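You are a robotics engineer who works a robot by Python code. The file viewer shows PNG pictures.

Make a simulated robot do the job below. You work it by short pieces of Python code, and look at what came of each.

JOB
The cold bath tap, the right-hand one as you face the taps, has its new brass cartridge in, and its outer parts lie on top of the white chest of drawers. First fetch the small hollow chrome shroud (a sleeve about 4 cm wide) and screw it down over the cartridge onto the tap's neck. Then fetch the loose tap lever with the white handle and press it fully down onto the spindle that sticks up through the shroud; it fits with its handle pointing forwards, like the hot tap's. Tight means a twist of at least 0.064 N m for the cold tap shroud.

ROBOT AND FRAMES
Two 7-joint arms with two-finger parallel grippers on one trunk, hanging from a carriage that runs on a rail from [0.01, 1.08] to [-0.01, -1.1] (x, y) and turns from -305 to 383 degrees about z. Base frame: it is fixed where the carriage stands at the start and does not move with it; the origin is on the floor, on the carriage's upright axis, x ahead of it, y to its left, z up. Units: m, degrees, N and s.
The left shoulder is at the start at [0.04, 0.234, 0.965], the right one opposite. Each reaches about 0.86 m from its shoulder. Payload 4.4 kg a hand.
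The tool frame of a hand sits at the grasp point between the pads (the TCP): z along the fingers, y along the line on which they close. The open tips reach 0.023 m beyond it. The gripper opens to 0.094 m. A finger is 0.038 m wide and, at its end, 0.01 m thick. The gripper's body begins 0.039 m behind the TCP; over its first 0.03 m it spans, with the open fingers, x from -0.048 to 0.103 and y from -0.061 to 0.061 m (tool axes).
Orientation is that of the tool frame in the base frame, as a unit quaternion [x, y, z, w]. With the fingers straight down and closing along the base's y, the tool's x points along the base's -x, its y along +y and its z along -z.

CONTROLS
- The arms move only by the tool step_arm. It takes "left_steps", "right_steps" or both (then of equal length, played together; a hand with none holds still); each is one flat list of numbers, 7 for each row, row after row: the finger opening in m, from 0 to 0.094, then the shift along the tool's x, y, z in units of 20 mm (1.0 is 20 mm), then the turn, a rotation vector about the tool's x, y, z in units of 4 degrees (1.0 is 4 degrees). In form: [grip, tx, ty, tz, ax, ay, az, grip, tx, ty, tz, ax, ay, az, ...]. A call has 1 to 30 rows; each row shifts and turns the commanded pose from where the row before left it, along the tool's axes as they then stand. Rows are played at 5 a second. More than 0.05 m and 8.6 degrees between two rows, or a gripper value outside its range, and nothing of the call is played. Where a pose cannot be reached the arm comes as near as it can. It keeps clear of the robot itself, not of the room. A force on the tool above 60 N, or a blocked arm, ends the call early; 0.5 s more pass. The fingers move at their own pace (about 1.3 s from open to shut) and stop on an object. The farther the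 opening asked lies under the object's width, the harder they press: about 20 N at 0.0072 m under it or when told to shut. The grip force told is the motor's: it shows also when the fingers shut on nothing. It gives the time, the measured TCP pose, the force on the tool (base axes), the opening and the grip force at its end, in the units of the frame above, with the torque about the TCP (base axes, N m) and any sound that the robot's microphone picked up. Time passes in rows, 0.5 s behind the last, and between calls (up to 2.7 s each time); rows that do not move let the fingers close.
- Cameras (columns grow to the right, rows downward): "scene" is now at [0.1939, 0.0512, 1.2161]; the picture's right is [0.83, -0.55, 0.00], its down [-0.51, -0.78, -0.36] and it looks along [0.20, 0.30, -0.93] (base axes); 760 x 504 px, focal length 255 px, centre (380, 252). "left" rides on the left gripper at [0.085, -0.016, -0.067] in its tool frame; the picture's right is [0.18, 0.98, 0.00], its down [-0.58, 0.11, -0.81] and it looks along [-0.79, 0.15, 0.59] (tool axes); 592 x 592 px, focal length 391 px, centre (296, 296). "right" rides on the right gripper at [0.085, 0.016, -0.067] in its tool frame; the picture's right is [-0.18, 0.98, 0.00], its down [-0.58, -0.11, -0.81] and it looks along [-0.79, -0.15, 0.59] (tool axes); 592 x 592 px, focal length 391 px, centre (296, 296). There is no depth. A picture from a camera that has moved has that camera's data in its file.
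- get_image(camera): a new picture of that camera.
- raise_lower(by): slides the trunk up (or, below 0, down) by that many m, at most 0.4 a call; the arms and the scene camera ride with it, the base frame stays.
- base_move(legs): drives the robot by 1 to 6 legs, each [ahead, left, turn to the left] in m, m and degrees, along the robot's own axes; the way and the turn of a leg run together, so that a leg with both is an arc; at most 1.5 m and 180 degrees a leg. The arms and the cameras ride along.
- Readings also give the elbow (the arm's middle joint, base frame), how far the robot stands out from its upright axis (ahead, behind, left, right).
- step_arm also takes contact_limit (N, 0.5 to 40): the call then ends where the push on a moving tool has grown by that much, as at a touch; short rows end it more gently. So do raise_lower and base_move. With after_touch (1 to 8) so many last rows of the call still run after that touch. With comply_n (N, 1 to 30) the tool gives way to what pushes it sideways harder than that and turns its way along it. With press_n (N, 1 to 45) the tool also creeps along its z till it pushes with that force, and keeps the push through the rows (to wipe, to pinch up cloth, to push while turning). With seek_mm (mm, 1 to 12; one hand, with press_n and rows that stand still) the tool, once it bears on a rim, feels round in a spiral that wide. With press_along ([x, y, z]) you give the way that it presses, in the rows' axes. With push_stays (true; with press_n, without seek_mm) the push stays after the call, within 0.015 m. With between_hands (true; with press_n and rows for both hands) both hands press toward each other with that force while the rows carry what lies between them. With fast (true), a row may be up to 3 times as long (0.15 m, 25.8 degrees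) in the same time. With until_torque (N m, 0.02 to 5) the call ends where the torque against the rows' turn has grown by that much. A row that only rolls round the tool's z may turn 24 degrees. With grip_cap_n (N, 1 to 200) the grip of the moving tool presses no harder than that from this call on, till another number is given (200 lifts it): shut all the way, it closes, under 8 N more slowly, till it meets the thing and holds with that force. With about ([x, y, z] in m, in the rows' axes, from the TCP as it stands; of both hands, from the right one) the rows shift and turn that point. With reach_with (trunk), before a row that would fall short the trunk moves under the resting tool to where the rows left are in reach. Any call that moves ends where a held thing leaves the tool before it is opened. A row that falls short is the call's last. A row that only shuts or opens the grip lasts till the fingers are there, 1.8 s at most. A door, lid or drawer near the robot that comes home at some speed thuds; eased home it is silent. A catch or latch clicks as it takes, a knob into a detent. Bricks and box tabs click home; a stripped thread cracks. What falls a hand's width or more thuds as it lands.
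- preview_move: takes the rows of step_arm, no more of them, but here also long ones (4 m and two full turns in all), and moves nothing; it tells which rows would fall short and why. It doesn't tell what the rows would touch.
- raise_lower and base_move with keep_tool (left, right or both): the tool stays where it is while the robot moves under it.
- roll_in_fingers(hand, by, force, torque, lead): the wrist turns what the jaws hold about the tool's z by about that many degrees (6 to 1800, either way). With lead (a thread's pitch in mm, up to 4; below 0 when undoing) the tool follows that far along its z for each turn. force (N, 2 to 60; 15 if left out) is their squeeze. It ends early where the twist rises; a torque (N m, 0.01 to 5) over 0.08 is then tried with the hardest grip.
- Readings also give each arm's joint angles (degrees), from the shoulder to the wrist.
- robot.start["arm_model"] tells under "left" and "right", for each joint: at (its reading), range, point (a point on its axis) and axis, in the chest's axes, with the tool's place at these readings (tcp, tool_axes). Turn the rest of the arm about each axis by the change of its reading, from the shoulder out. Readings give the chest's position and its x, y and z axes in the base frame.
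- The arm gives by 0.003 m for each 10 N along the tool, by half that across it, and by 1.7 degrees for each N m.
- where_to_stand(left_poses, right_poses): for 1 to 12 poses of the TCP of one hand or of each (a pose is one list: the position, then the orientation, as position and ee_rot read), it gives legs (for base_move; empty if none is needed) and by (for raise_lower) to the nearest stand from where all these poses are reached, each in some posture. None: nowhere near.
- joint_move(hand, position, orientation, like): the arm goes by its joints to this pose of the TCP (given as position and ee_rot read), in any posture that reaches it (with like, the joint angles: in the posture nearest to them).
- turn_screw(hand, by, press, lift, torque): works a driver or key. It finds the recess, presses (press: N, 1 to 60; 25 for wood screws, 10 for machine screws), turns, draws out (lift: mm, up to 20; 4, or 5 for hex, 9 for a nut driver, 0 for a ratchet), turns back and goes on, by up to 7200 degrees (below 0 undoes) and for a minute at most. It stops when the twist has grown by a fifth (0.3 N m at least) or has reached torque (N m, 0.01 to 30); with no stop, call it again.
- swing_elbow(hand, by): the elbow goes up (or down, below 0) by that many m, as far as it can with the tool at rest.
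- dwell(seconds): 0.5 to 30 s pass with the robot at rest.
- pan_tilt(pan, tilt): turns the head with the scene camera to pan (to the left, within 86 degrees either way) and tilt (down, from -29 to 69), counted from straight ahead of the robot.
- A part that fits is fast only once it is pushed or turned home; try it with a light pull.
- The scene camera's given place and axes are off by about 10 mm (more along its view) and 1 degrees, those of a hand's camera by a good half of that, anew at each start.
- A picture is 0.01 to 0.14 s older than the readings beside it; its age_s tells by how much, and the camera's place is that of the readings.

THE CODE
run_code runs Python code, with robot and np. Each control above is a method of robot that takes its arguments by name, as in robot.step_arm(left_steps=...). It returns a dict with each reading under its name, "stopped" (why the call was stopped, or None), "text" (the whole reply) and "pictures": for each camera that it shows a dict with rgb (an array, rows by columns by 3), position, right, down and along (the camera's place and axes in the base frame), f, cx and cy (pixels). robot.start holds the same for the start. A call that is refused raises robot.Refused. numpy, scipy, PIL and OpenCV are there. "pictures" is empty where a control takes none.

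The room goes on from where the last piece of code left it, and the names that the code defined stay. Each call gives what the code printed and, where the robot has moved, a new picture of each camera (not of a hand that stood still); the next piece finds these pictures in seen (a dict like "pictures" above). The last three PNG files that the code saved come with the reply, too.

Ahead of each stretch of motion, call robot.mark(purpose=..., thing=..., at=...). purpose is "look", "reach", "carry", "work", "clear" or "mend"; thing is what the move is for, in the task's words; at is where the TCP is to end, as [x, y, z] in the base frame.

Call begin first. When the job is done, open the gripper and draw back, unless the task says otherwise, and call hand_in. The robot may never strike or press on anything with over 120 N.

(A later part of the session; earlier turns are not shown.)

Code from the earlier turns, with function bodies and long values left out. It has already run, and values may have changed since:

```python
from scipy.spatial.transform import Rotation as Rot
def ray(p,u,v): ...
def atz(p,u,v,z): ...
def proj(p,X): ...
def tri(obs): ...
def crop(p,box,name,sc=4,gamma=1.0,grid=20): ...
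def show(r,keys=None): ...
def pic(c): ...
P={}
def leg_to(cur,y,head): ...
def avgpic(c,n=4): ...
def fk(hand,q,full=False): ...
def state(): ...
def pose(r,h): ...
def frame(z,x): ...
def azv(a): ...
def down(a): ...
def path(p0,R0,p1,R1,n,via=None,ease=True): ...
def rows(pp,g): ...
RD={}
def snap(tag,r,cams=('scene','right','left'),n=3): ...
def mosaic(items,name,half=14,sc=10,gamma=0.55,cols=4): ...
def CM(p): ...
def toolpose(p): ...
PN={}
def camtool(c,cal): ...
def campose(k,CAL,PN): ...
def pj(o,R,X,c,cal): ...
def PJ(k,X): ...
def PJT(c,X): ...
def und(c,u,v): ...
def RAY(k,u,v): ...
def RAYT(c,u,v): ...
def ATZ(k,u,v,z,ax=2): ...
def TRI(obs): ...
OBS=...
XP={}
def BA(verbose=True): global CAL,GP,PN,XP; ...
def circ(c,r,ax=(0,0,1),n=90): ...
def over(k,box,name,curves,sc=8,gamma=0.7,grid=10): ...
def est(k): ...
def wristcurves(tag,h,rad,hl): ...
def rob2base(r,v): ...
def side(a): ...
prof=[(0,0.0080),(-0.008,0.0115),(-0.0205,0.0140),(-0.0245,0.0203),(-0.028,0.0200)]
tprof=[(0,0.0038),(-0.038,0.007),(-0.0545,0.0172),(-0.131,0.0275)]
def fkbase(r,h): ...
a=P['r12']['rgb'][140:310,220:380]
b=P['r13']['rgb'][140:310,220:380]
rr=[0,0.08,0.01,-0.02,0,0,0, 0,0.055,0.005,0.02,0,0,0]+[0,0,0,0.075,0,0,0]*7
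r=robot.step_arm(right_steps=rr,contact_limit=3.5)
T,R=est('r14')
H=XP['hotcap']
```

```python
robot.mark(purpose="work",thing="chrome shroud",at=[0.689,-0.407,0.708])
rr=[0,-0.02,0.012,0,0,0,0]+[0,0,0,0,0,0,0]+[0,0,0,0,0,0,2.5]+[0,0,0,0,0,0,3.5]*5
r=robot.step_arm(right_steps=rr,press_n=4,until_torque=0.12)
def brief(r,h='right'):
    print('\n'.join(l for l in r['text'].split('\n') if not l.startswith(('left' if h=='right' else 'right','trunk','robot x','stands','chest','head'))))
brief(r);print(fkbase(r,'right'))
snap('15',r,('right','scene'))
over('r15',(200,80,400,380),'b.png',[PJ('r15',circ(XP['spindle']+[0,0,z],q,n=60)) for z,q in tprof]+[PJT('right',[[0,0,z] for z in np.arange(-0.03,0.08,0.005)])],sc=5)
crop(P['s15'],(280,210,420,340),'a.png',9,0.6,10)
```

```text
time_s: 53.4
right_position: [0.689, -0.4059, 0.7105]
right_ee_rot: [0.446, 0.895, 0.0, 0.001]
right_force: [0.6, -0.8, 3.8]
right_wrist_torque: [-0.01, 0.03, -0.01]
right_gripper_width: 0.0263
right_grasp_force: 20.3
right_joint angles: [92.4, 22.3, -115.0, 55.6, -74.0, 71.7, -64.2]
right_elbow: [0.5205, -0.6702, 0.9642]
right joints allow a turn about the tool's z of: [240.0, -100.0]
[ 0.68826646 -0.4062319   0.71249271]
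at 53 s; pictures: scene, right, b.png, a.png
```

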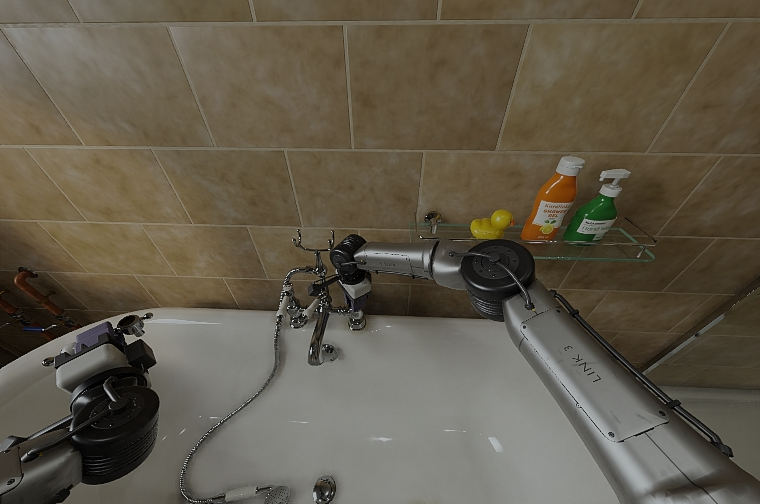

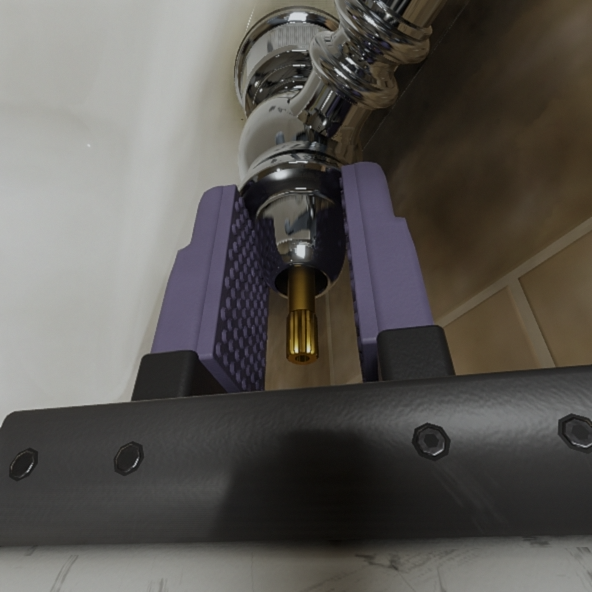

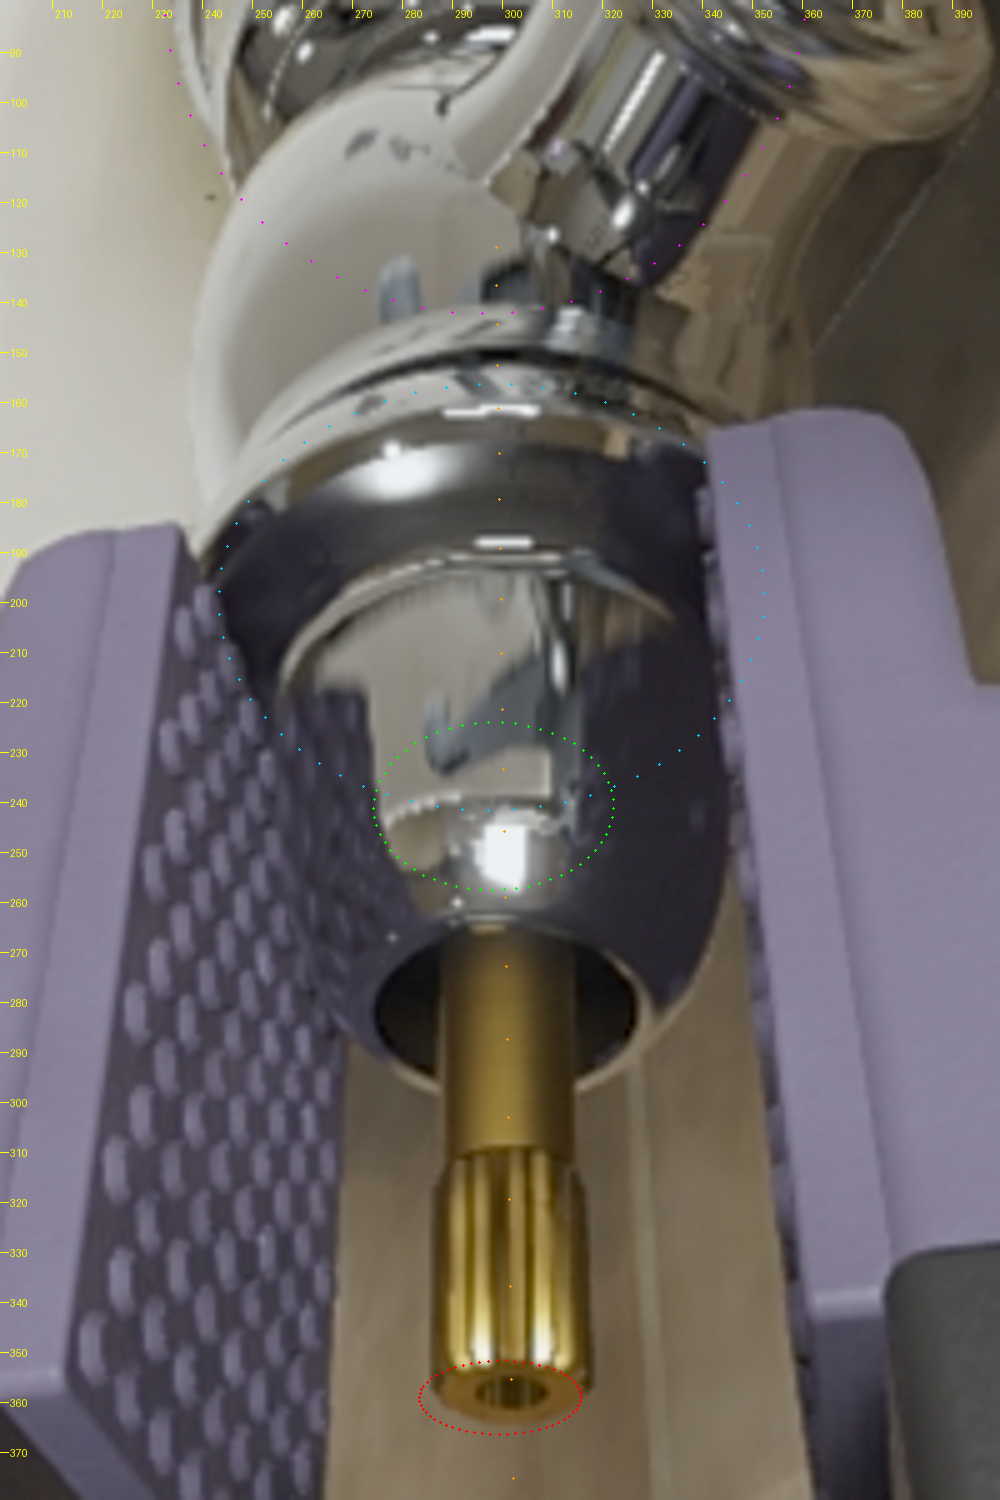

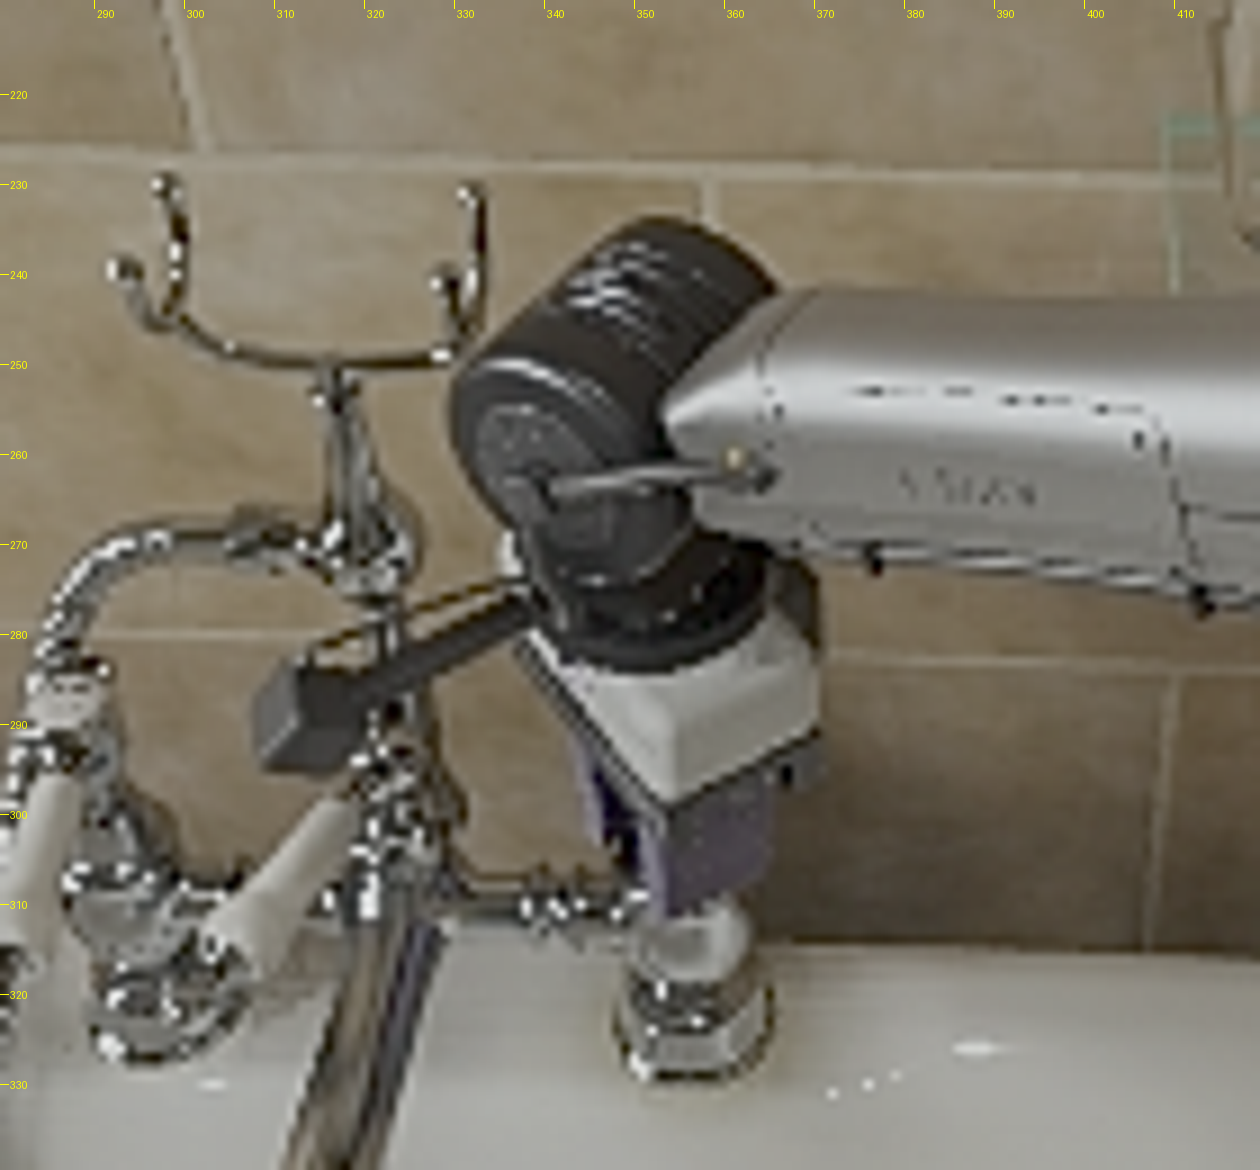

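```python
def meas(k):
    im=P[k]['rgb'].astype(np.float32)
    sub=im[225:392,294:309].mean(1);y=(sub[:,0]-sub[:,2])/(sub[:,0]+sub[:,2]+10)
    idx=np.where(y>0.38)[0]
    return (225+idx.min(),225+idx.max()) if len(idx) else None
def camaz(r):
    x=pose(r,'right')[1].apply([1,0,0]);return np.degrees(np.arctan2(x[1],x[0]))%360
def back(r,to=220):
    d=to-camaz(r);n=int(np.ceil(d/23.5))
    rr=[0.036,0,0,-0.045,0,0,0]*2+[0.036,0,0,0,0,0,0]
    for i in range(n):rr+=[0.036,0,0,0.025*(i==n-1),0,0,-d/n/4]
    rr+=[0,0,0,0,0,0,0]
    return robot.step_arm(right_steps=rr)
def fwd(r,to=126,n=7,tq=0.10):
    d=camaz(r)-to
    return robot.step_arm(right_steps=[0,0,0,0,0,0,d/n/4]*n,press_n=4,until_torque=tq)
r=back(r);brief(r);snap('16',r,('right',),1)
r=fwd(r);brief(r);snap('17',r,('right',),1)
print([meas(k) for k in('r14','r15','r16','r17')])
crop(np.hstack([P[k]['rgb'][100:392,225:385] for k in('r14','r16','r17')]),(0,0,480,292),'a.png',4,0.6,20)
```

```text
time_s: 56.3
right_position: [0.6884, -0.4064, 0.7111]
right_ee_rot: [-0.343, 0.939, 0.0, 0.0]
right_force: [2.4, -0.6, 0.1]
right_wrist_torque: [0.0, -0.01, 0.02]
right_gripper_width: 0.0263
right_grasp_force: 19.8
right_joint angles: [90.7, 23.1, -110.4, 55.8, -77.9, 73.8, -156.8]
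right_elbow: [0.5205, -0.6731, 0.9563]
right joints allow a turn about the tool's z of: [330.0, -10.0]
time_s: 58.2
right_position: [0.6885, -0.4061, 0.7107]
right_ee_rot: [0.457, 0.889, 0.0, 0.0]
right_force: [0.1, -1.7, 1.4]
right_wrist_torque: [-0.01, 0.0, -0.02]
right_gripper_width: 0.0263
right_grasp_force: 20.1
right_joint angles: [91.7, 22.6, -113.0, 55.5, -75.4, 72.6, -62.8]
right_elbow: [0.5171, -0.6726, 0.9604]
right joints allow a turn about the tool's z of: [240.0, -110.0]
[(268, 350), (272, 364), (268, 366), (274, 368)]
at 58 s; pictures: scene, a.png
```

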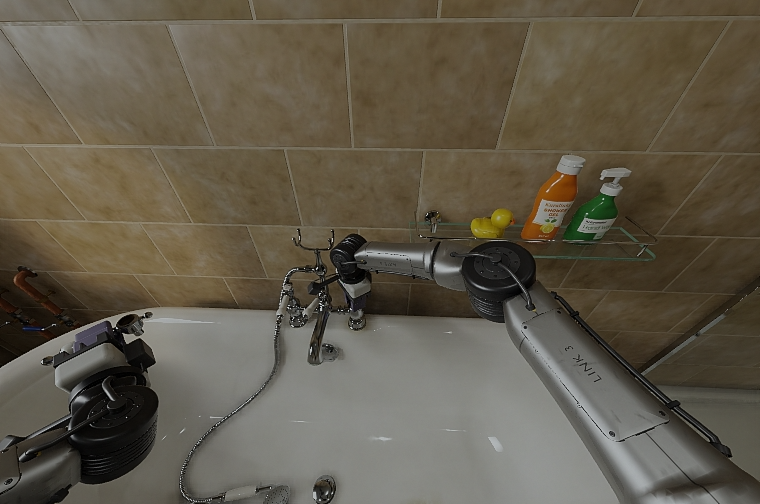

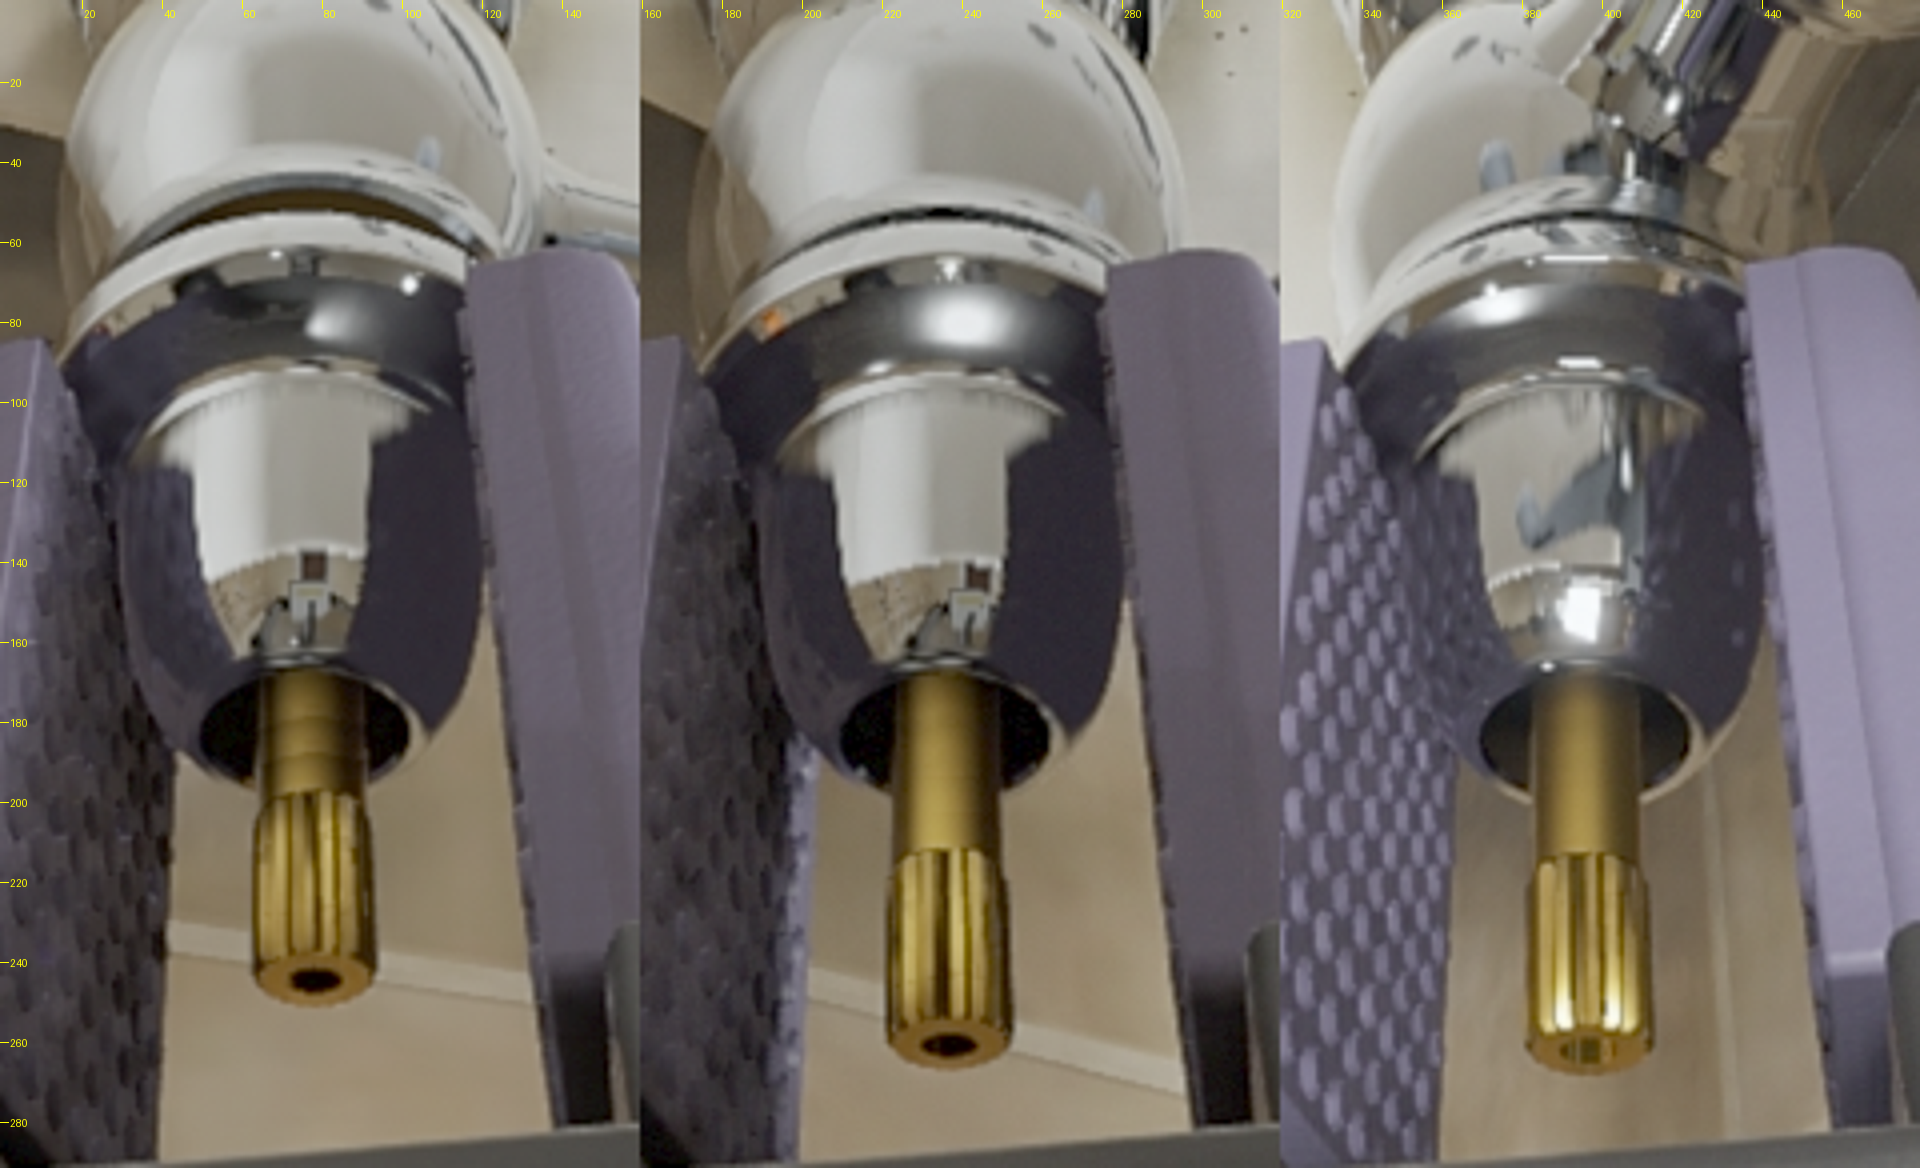

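```python
def line(r,h='right'):print(r['time_s'],r['stopped'],r[h+'_position'],r[h+'_force'],r[h+'_wrist_torque'],r[h+'_gripper_width'],round(camaz(r)),[l for l in r['text'].split('\n') if 'sound' in l or 'heard' in l or 'stopp' in l or 'torque a' in l])
k=18
for i in range(4):
    r=back(r);line(r)
    if r['stopped'] or abs(r['right_gripper_width']-0.0263)>0.002:break
    r=fwd(r);line(r);snap(str(k),r,('right',),1);print(meas('r%d'%k));k+=1
    if r['stopped'] or camaz(r)>131:break
crop(np.hstack([P['r%d'%j]['rgb'][100:392,235:375] for j in range(17,k)]),(0,0,140*(k-17),292),'a.png',3,0.6,20)
```

```text
61.6 None [0.6892, -0.4068, 0.7097] [1.9, -1.0, 0.8] [0.0, -0.03, 0.02] 0.0265 220 []
63.4 None [0.6879, -0.4066, 0.7089] [-1.7, -3.3, 2.4] [-0.01, -0.03, 0.01] 0.0265 126 []
(271, 367)
66.6 None [0.6888, -0.406, 0.7106] [1.5, -2.3, 0.1] [-0.03, -0.02, -0.03] 0.0261 220 []
68.5 None [0.6891, -0.4075, 0.71] [-0.9, -3.2, 2.2] [-0.1, 0.05, 0.0] 0.0263 126 []
(272, 368)
71.5 None [0.6877, -0.4065, 0.711] [0.2, 0.2, -0.4] [-0.02, 0.05, 0.01] 0.0263 220 []
73.4 None [0.6877, -0.4067, 0.7106] [-2.0, -3.7, 4.6] [0.01, -0.02, 0.01] 0.0263 126 []
(270, 368)
76.3 None [0.6874, -0.4067, 0.7105] [0.8, -2.3, 1.3] [-0.01, 0.02, 0.05] 0.0263 220 []
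78.2 None [0.6881, -0.4059, 0.7091] [-2.1, -3.5, 5.2] [-0.01, -0.02, 0.01] 0.0263 126 []
(271, 370)
at 78 s; pictures: scene
```

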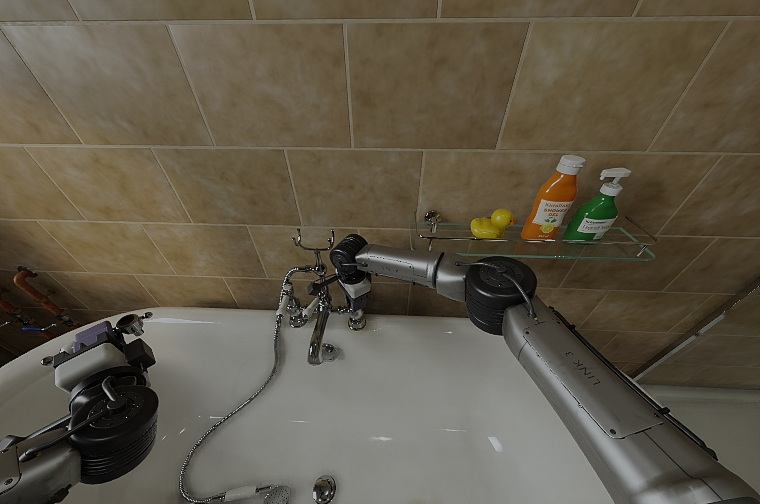

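```python
brief(r)
crop(np.hstack([P['r%d'%j]['rgb'][120:392,240:365] for j in (15,17,19,21)]),(0,0,500,272),'d.png',4,0.6,20)
for j in(15,17,18,19,20,21):print(RD[str(j)]['right_elbow'])
print('shelf',TRI([('s1',410,181),('s15',409.5,223)]),ATZ('s10',414,252,0.9),ATZ('s10',500,255,0.9))
```

```text
time_s: 78.2
right_position: [0.6881, -0.4059, 0.7091]
right_ee_rot: [0.453, 0.891, -0.001, -0.001]
right_force: [-2.1, -3.5, 5.2]
right_wrist_torque: [-0.01, -0.02, 0.01]
right_gripper_width: 0.0263
right_grasp_force: 20.2
right_joint angles: [85.5, 24.1, -98.3, 55.4, -87.5, 79.3, -62.3]
right_elbow: [0.5203, -0.6775, 0.9339]
right joints allow a turn about the tool's z of: [230.0, -110.0]
[0.5205, -0.6702, 0.9642]
[0.5171, -0.6726, 0.9604]
[0.5214, -0.672, 0.947]
[0.5173, -0.6746, 0.943]
[0.5184, -0.6778, 0.938]
[0.5203, -0.6775, 0.9339]
shelf [ 0.78392518 -0.55007914  0.89925122] [ 0.66375159 -0.55450973  0.9       ] [ 0.6600787  -0.74002609  0.9       ]
at 78 s; pictures: d.png
```

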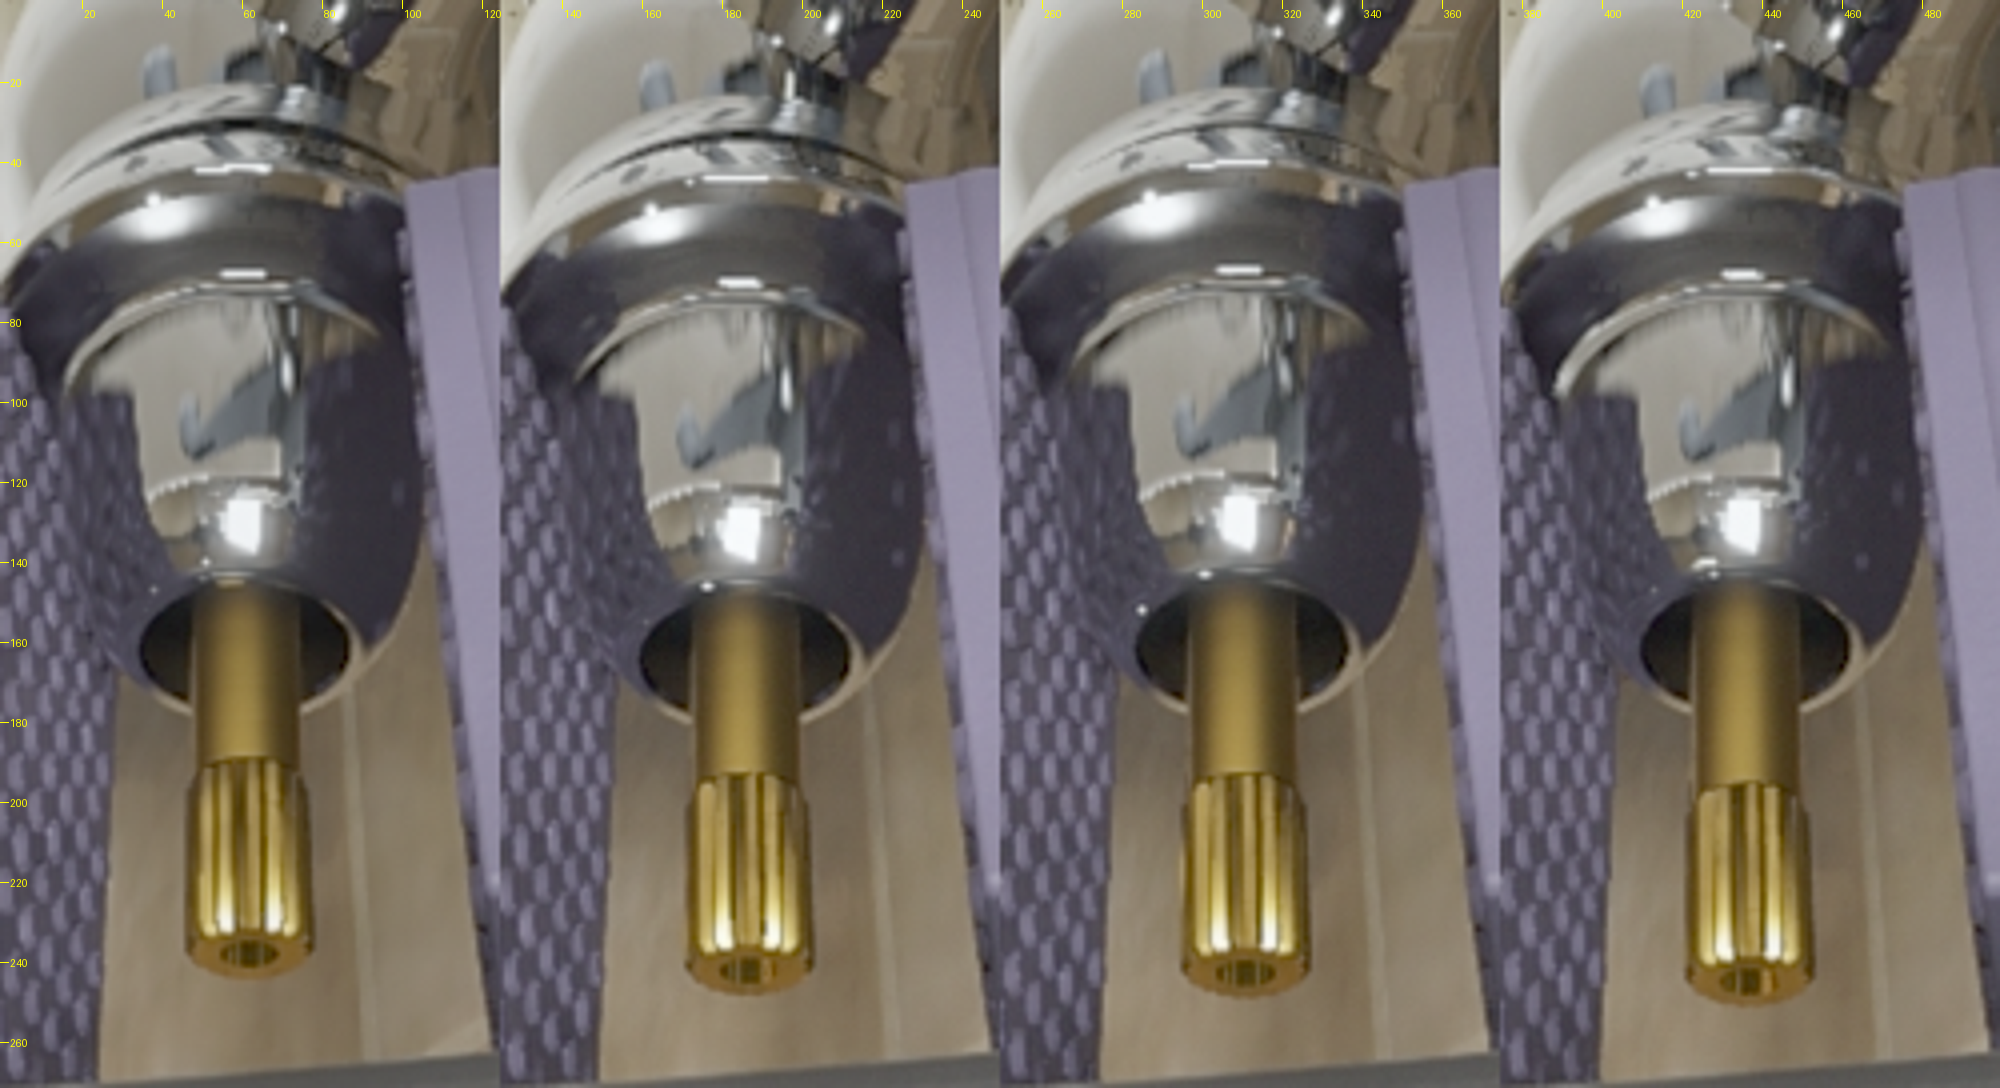

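```python
def back(r,to=220,shift=(0,0,0)):
    d=to-camaz(r);n=int(np.ceil(d/23.5));sh=pose(r,'right')[1].inv().apply(shift)/0.02
    rr=[0.036,0,0,-0.045,0,0,0]*2+[0.036,float(sh[0]),float(sh[1]),0,0,0,0]
    for i in range(n):rr+=[0.036,0,0,0.025*(i==n-1),0,0,-d/n/4]
    rr+=[0,0,0,0,0,0,0]
    return robot.step_arm(right_steps=rr)
k0=k
for i in range(5):
    r=back(r,shift=(-0.0001,-0.0004,0) if i==0 else (0,0,0));line(r)
    if r['stopped'] or abs(r['right_gripper_width']-0.0263)>0.002:break
    r=fwd(r,n=8);line(r);snap(str(k),r,('right',),1);print(meas('r%d'%k));k+=1
    if r['stopped'] or camaz(r)>131:break
brief(r)
I=crop(np.hstack([P['r%d'%j]['rgb'][120:392,240:365] for j in range(k0-1,k)]),(0,0,125*(k-k0+1),272),'e.png',3,0.6,20)
```

```text
81.2 None [0.6875, -0.4061, 0.7104] [1.0, -0.4, 0.5] [0.01, -0.02, 0.01] 0.0261 220 []
83.3 None [0.6885, -0.4067, 0.7099] [-1.1, -0.1, 3.0] [-0.05, 0.03, 0.02] 0.0261 126 []
(272, 372)
86.4 None [0.6877, -0.4081, 0.7081] [-2.6, -0.8, 0.8] [-0.04, 0.02, 0.01] 0.0262 220 []
88.5 stopped in row 8 (right hand): the torque grew by the amount asked; the commanded pose is now the measured one [0.6882, -0.4079, 0.7085] [0.1, -0.6, -0.3] [0.02, -0.01, -0.07] 0.0262 144 ['stopped in row 8 (right hand): the torque grew by the amount asked; the commanded pose is now the measured one']
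(271, 373)
time_s: 88.5
right_position: [0.6882, -0.4079, 0.7085]
right_ee_rot: [0.308, 0.951, 0.001, -0.001]
right_force: [0.1, -0.6, -0.3]
right_wrist_torque: [0.02, -0.01, -0.07]
right_gripper_width: 0.0262
right_grasp_force: 19.8
right_joint angles: [83.6, 24.4, -94.2, 55.3, -90.7, 80.9, -80.4]
right_elbow: [0.5169, -0.6838, 0.9216]
right joints allow a turn about the tool's z of: [250.0, -90.0]
stopped in row 8 (right hand): the torque grew by the amount asked; the commanded pose is now the measured one
at 89 s; pictures: scene, right, e.png
```

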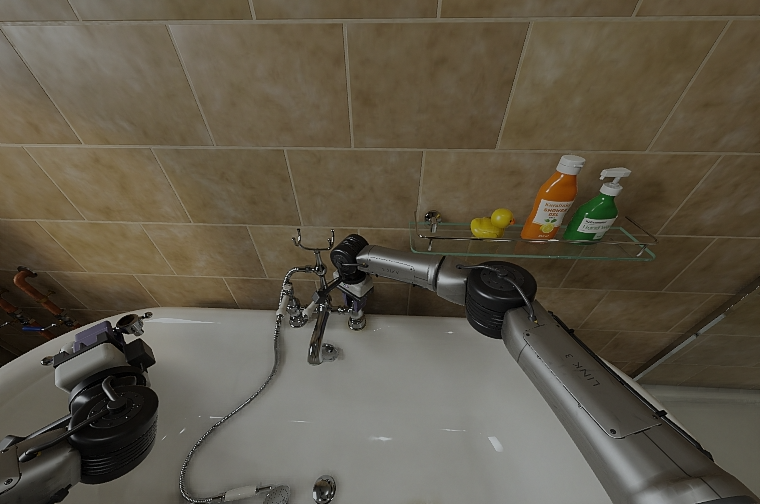

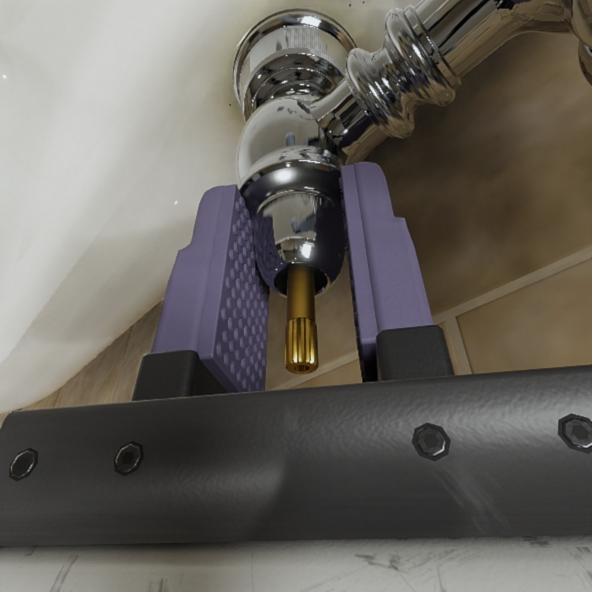

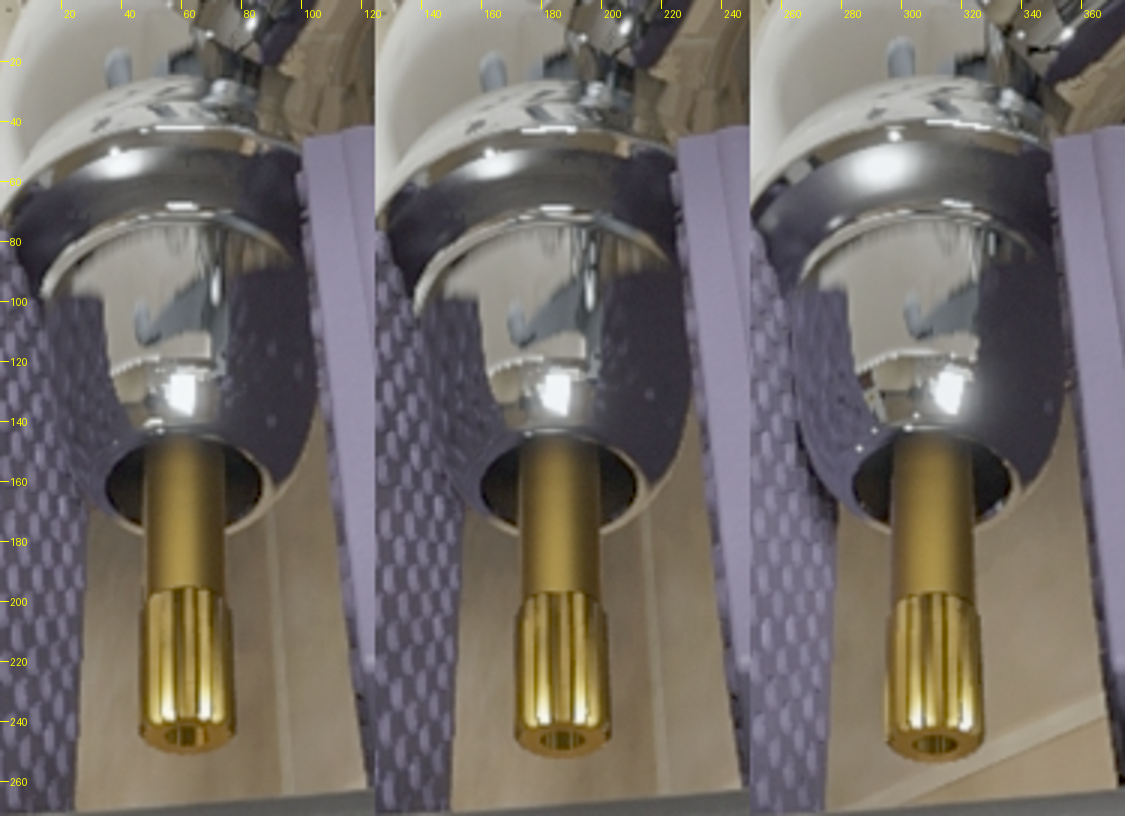

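```python
def tz(n=2):
    global r
    v=[r['right_wrist_torque'][2]]
    for i in range(n):
        r=robot.dwell(seconds=0.5);v.append(r['right_wrist_torque'][2])
    return np.mean(v),v
for i in range(7):
    r=robot.step_arm(right_steps=[0,0,0,0.005,0,0,0.375]*2)
    m,v=tz(1);print(round(camaz(r),1),m,v,r['right_force'],[l for l in r['text'].split('\n') if 'sound' in l or 'mean' in l])
    if m>0.115:break
```

```text
141.2 0.1 [0.1, 0.1] [2.9, -2.1, -0.7] ['left_mean force: [-0.29, 0.13, -1.31]', 'right_mean force: [2.43, -1.06, -0.08]']
138.3 0.13 [0.12, 0.14] [0.4, -2.6, 2.4] ['left_mean force: [-0.19, 0.12, -0.68]', 'right_mean force: [-0.28, -2.44, 2.2]']
at 91 s; pictures: scene, right
```

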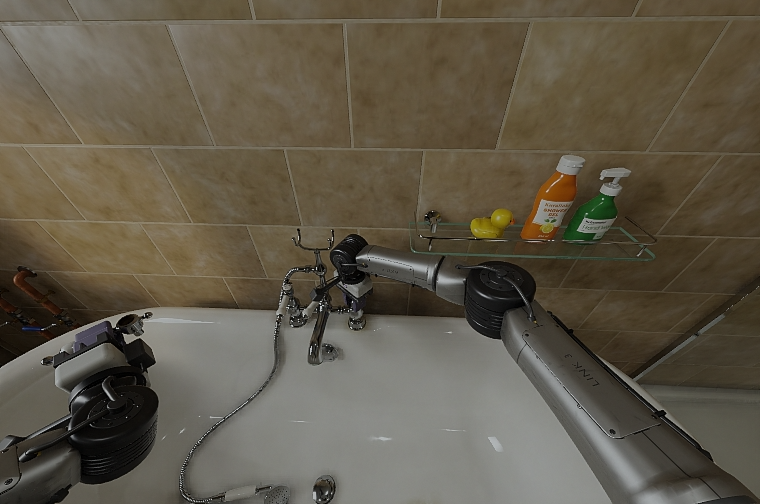

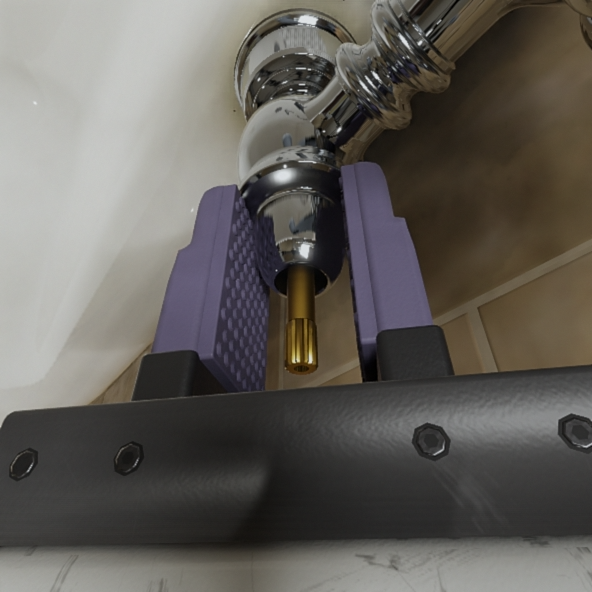

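```python
snap('30',r,('right',),1)
pr,Rr=pose(r,'right')
park=rob2base(r,[0.50,-0.17,0.93]);print(park)
robot.mark(purpose="clear",thing="chrome shroud",at=list(map(float,park)))
p1=np.array([0.6885,-0.407,0.735])
pp=[(pr,Rr)]+path(pr,Rr,p1,down(206),9,ease=False)
pp2=path(p1,down(206),park,down(210),12,via=[p1+azv(207)*0.085+[0,0,0.04]])
rr=rows(pp+pp2[1:],0.05)
pv=robot.preview_move(right_steps=rr);print(pv['text'])
r=robot.step_arm(right_steps=rr);brief(r)
r=robot.pan_tilt(pan=-86,tilt=28)
snap('31',r,('scene','right'))
crop(P['s31'],(0,0,760,504),'a.png',2,0.6,50)
print('strip',ATZ('s15',700,330,0.795,0),ATZ('s1',528,228,0.795,0))
```

```text
[ 0.50747082 -0.46181834  0.93      ]
every row is in reach
time_s: 96.3
right_position: [0.5062, -0.4601, 0.9292]
right_ee_rot: [-0.258, 0.966, 0.0, 0.002]
right_force: [0.1, -0.2, -0.7]
right_wrist_torque: [0.0, 0.02, -0.01]
right_gripper_width: 0.0506
right_grasp_force: 0.0
right_joint angles: [103.2, 39.4, -86.6, 104.1, -77.4, 98.7, -111.5]
right_elbow: [0.5214, -0.7844, 1.0338]
right joints allow a turn about the tool's z of: [290.0, -60.0]
strip [ 0.795      -1.60099092  0.4689356 ] [ 0.795     -1.6327225  0.2619382]
at 98 s; pictures: scene, right, a.png
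```

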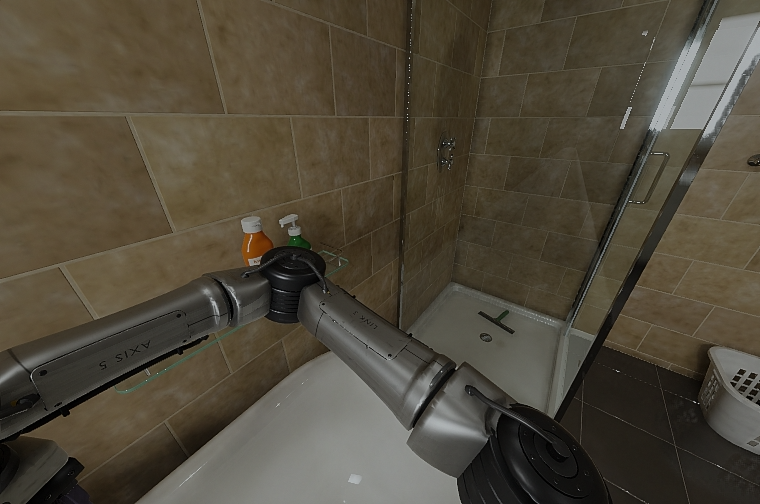

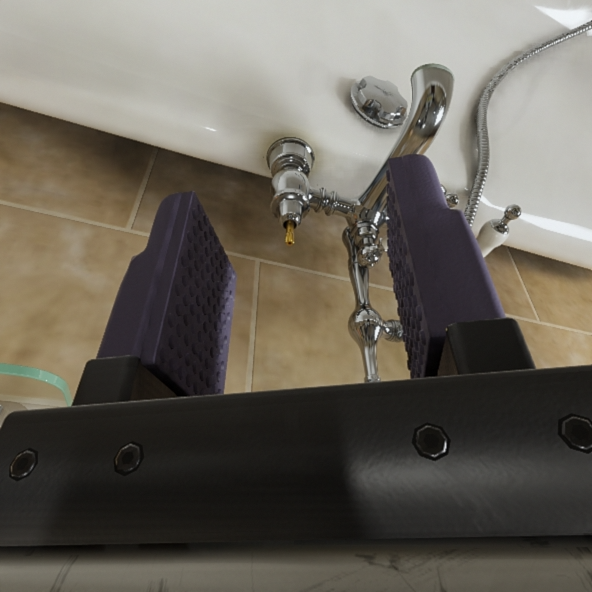

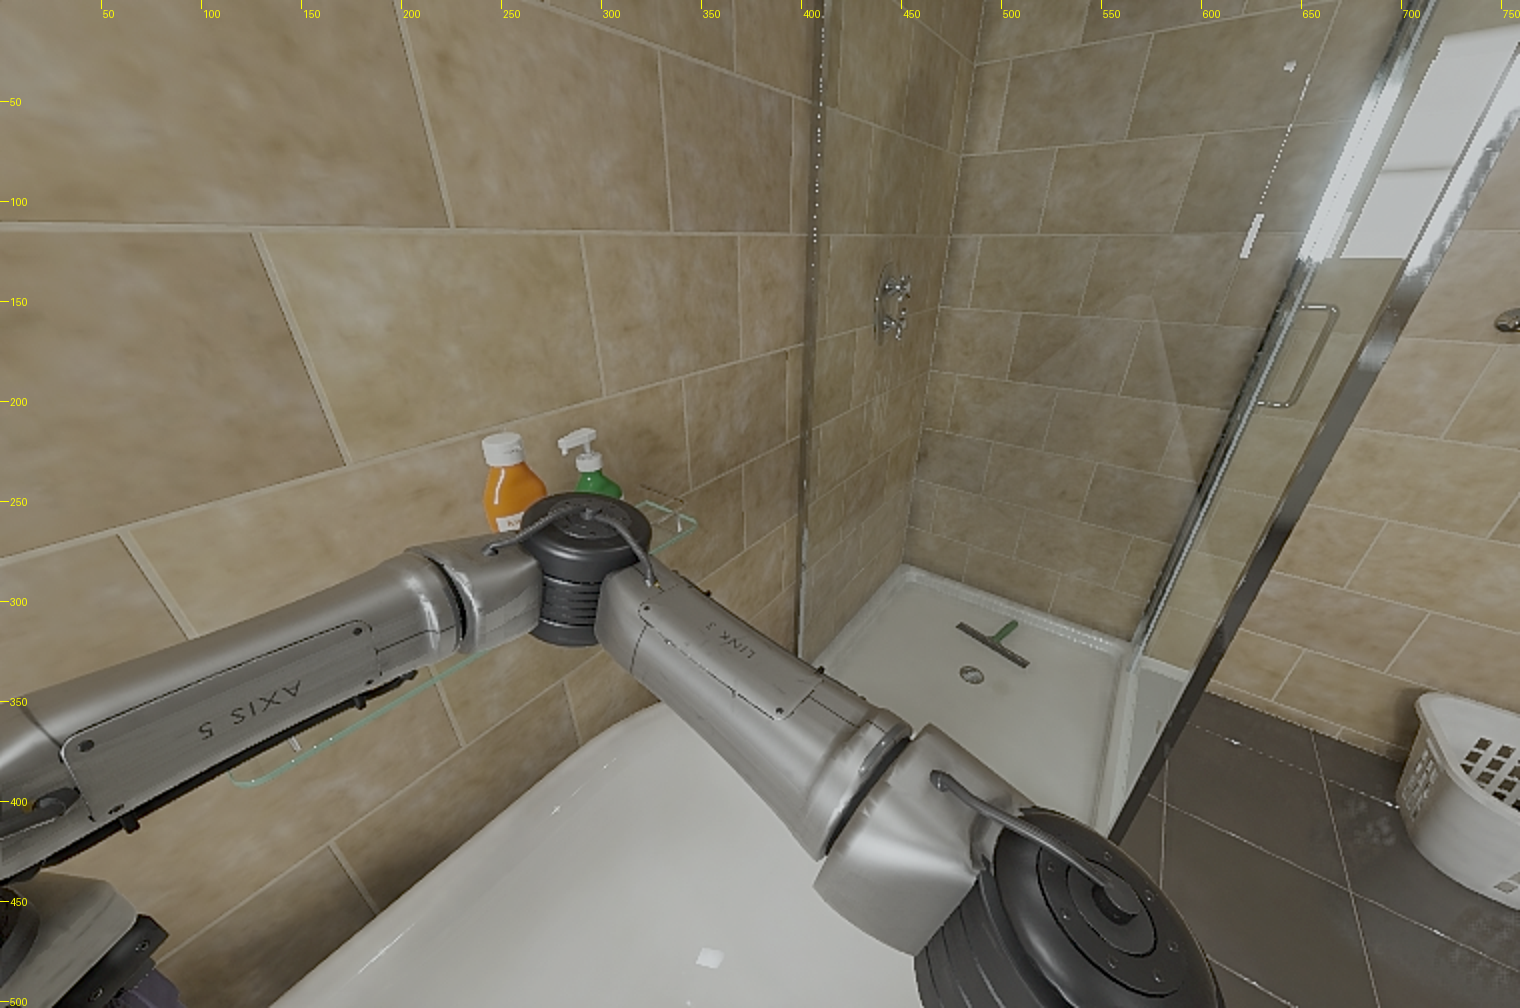

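```python
stand={'robot x, y, heading':[-0.0085,-0.93,-6]}
def tonow(p,az):
    x,y,hd=stand['robot x, y, heading'];v=Rot.from_euler('z',-hd,degrees=True).apply(np.array(p)-[x,y,0])
    return rob2base(r,v),side(az-hd+r['robot x, y, heading'][2])
pl,Rl=pose(r,'left')
pa,Ra=tonow([0.585,-0.455,0.805],92);pf,Rf=tonow([0.657,-0.422,0.7325],94);pg,Rg=tonow([0.69,-0.415,0.755],94)
print(pa,pf)
A_=path(pl,Rl,pa,Ra,18)
pv=robot.preview_move(left_steps=rows(A_+path(pa,Ra,pf,Rf,4)[1:]+path(pf,Rf,pg,Rg,2)[1:],0));print(pv['text'])
print(np.abs(np.array(rows(A_,0)).reshape(-1,7)).max(0))
```

```text
[0.16536974 0.15540763 0.805     ] [0.20142093 0.22592934 0.7325    ]
every row is in reach
[0.         1.07620422 0.34800501 0.91397549 0.00338891 1.48947197 0.00463717]
at 98 s; pictures: scene
```

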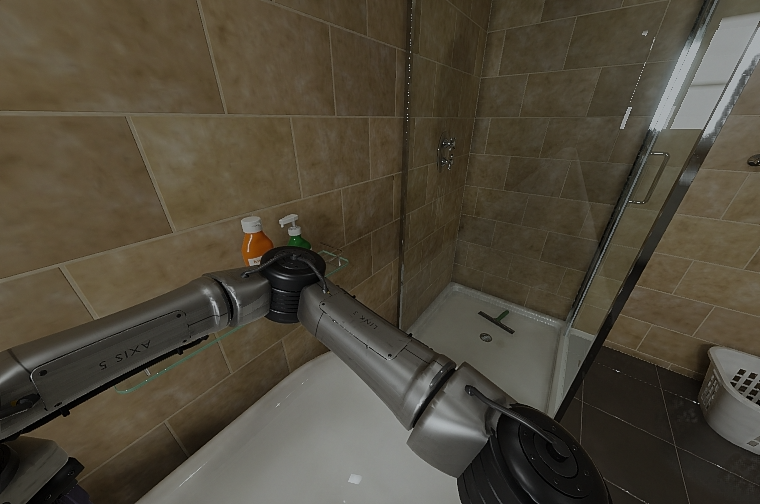

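```python
robot.mark(purpose="carry",thing="tap lever",at=[0.585,-0.455,0.805])
r=robot.step_arm(left_steps=rows(A_,0));brief(r,'left')
if r['stopped'] is None and np.linalg.norm(np.array(r['left_position'])-pa)<0.01:
    lg=leg_to(r['robot x, y, heading'],-0.925,-5.5);print(lg)
    r=robot.base_move(legs=[lg]);print(r['text'])
    r=robot.pan_tilt(pan=50,tilt=40)
    snap('32',r)
    crop(P['s32'],(230,150,480,350),'a.png',6,0.6,20)
    crop(P['l32'],(0,0,592,420),'b.png',3,0.7,20)
```

```text
time_s: 101.9
left_position: [0.1662, 0.1567, 0.8053]
left_ee_rot: [-0.242, 0.664, 0.664, -0.244]
left_force: [0.5, -0.5, -0.8]
left_wrist_torque: [-0.02, -0.04, -0.01]
left_gripper_width: 0.0188
left_grasp_force: 19.5
left_joint angles: [105.2, 40.4, -146.3, 83.0, 48.4, -115.2, 48.5]
left_elbow: [0.0253, -0.0181, 1.0154]
left joints allow a turn about the tool's z of: [220.0, -120.0]
[-0.08265738045382236, -0.3360341051393338, -37.8]
time_s: 104.6
left_position: [0.5864, -0.458, 0.8055]
left_ee_rot: [-0.012, 0.707, 0.707, -0.011]
left_force: [-0.4, -0.7, -1.5]
left_wrist_torque: [-0.01, 0.04, -0.03]
left_gripper_width: 0.0188
left_grasp_force: 19.8
left_joint angles: [105.2, 40.4, -146.3, 83.0, 48.4, -115.2, 48.5]
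left_elbow: [0.368, -0.5065, 1.0181]
right_position: [0.4725, -1.152, 0.9281]
right_ee_rot: [0.073, 0.997, -0.002, 0.001]
right_force: [0.1, 0.0, -0.1]
right_wrist_torque: [0.06, -0.03, -0.03]
right_gripper_width: 0.0506
right_grasp_force: 0.1
right_joint angles: [103.0, 39.5, -86.7, 104.1, -77.5, 98.6, -111.5]
right_elbow: [0.2854, -1.4136, 1.0351]
trunk travel left (down, up): [-0.26, 0.51]
robot x, y, heading: [-0.0068, -0.9311, -5.5]
stands out: [0.624, 0.094, 0.56, 0.517]
chest position: [-0.0094, -0.9346, 0.9624]
chest axes: [[0.9949, -0.1012, 0.0], [0.1012, 0.9949, -0.0005], [0.0, 0.0005, 1.0]]
head pan, tilt: [-86.0, 28.1]
at 107 s; pictures: scene, right, left, a.png, b.png
```

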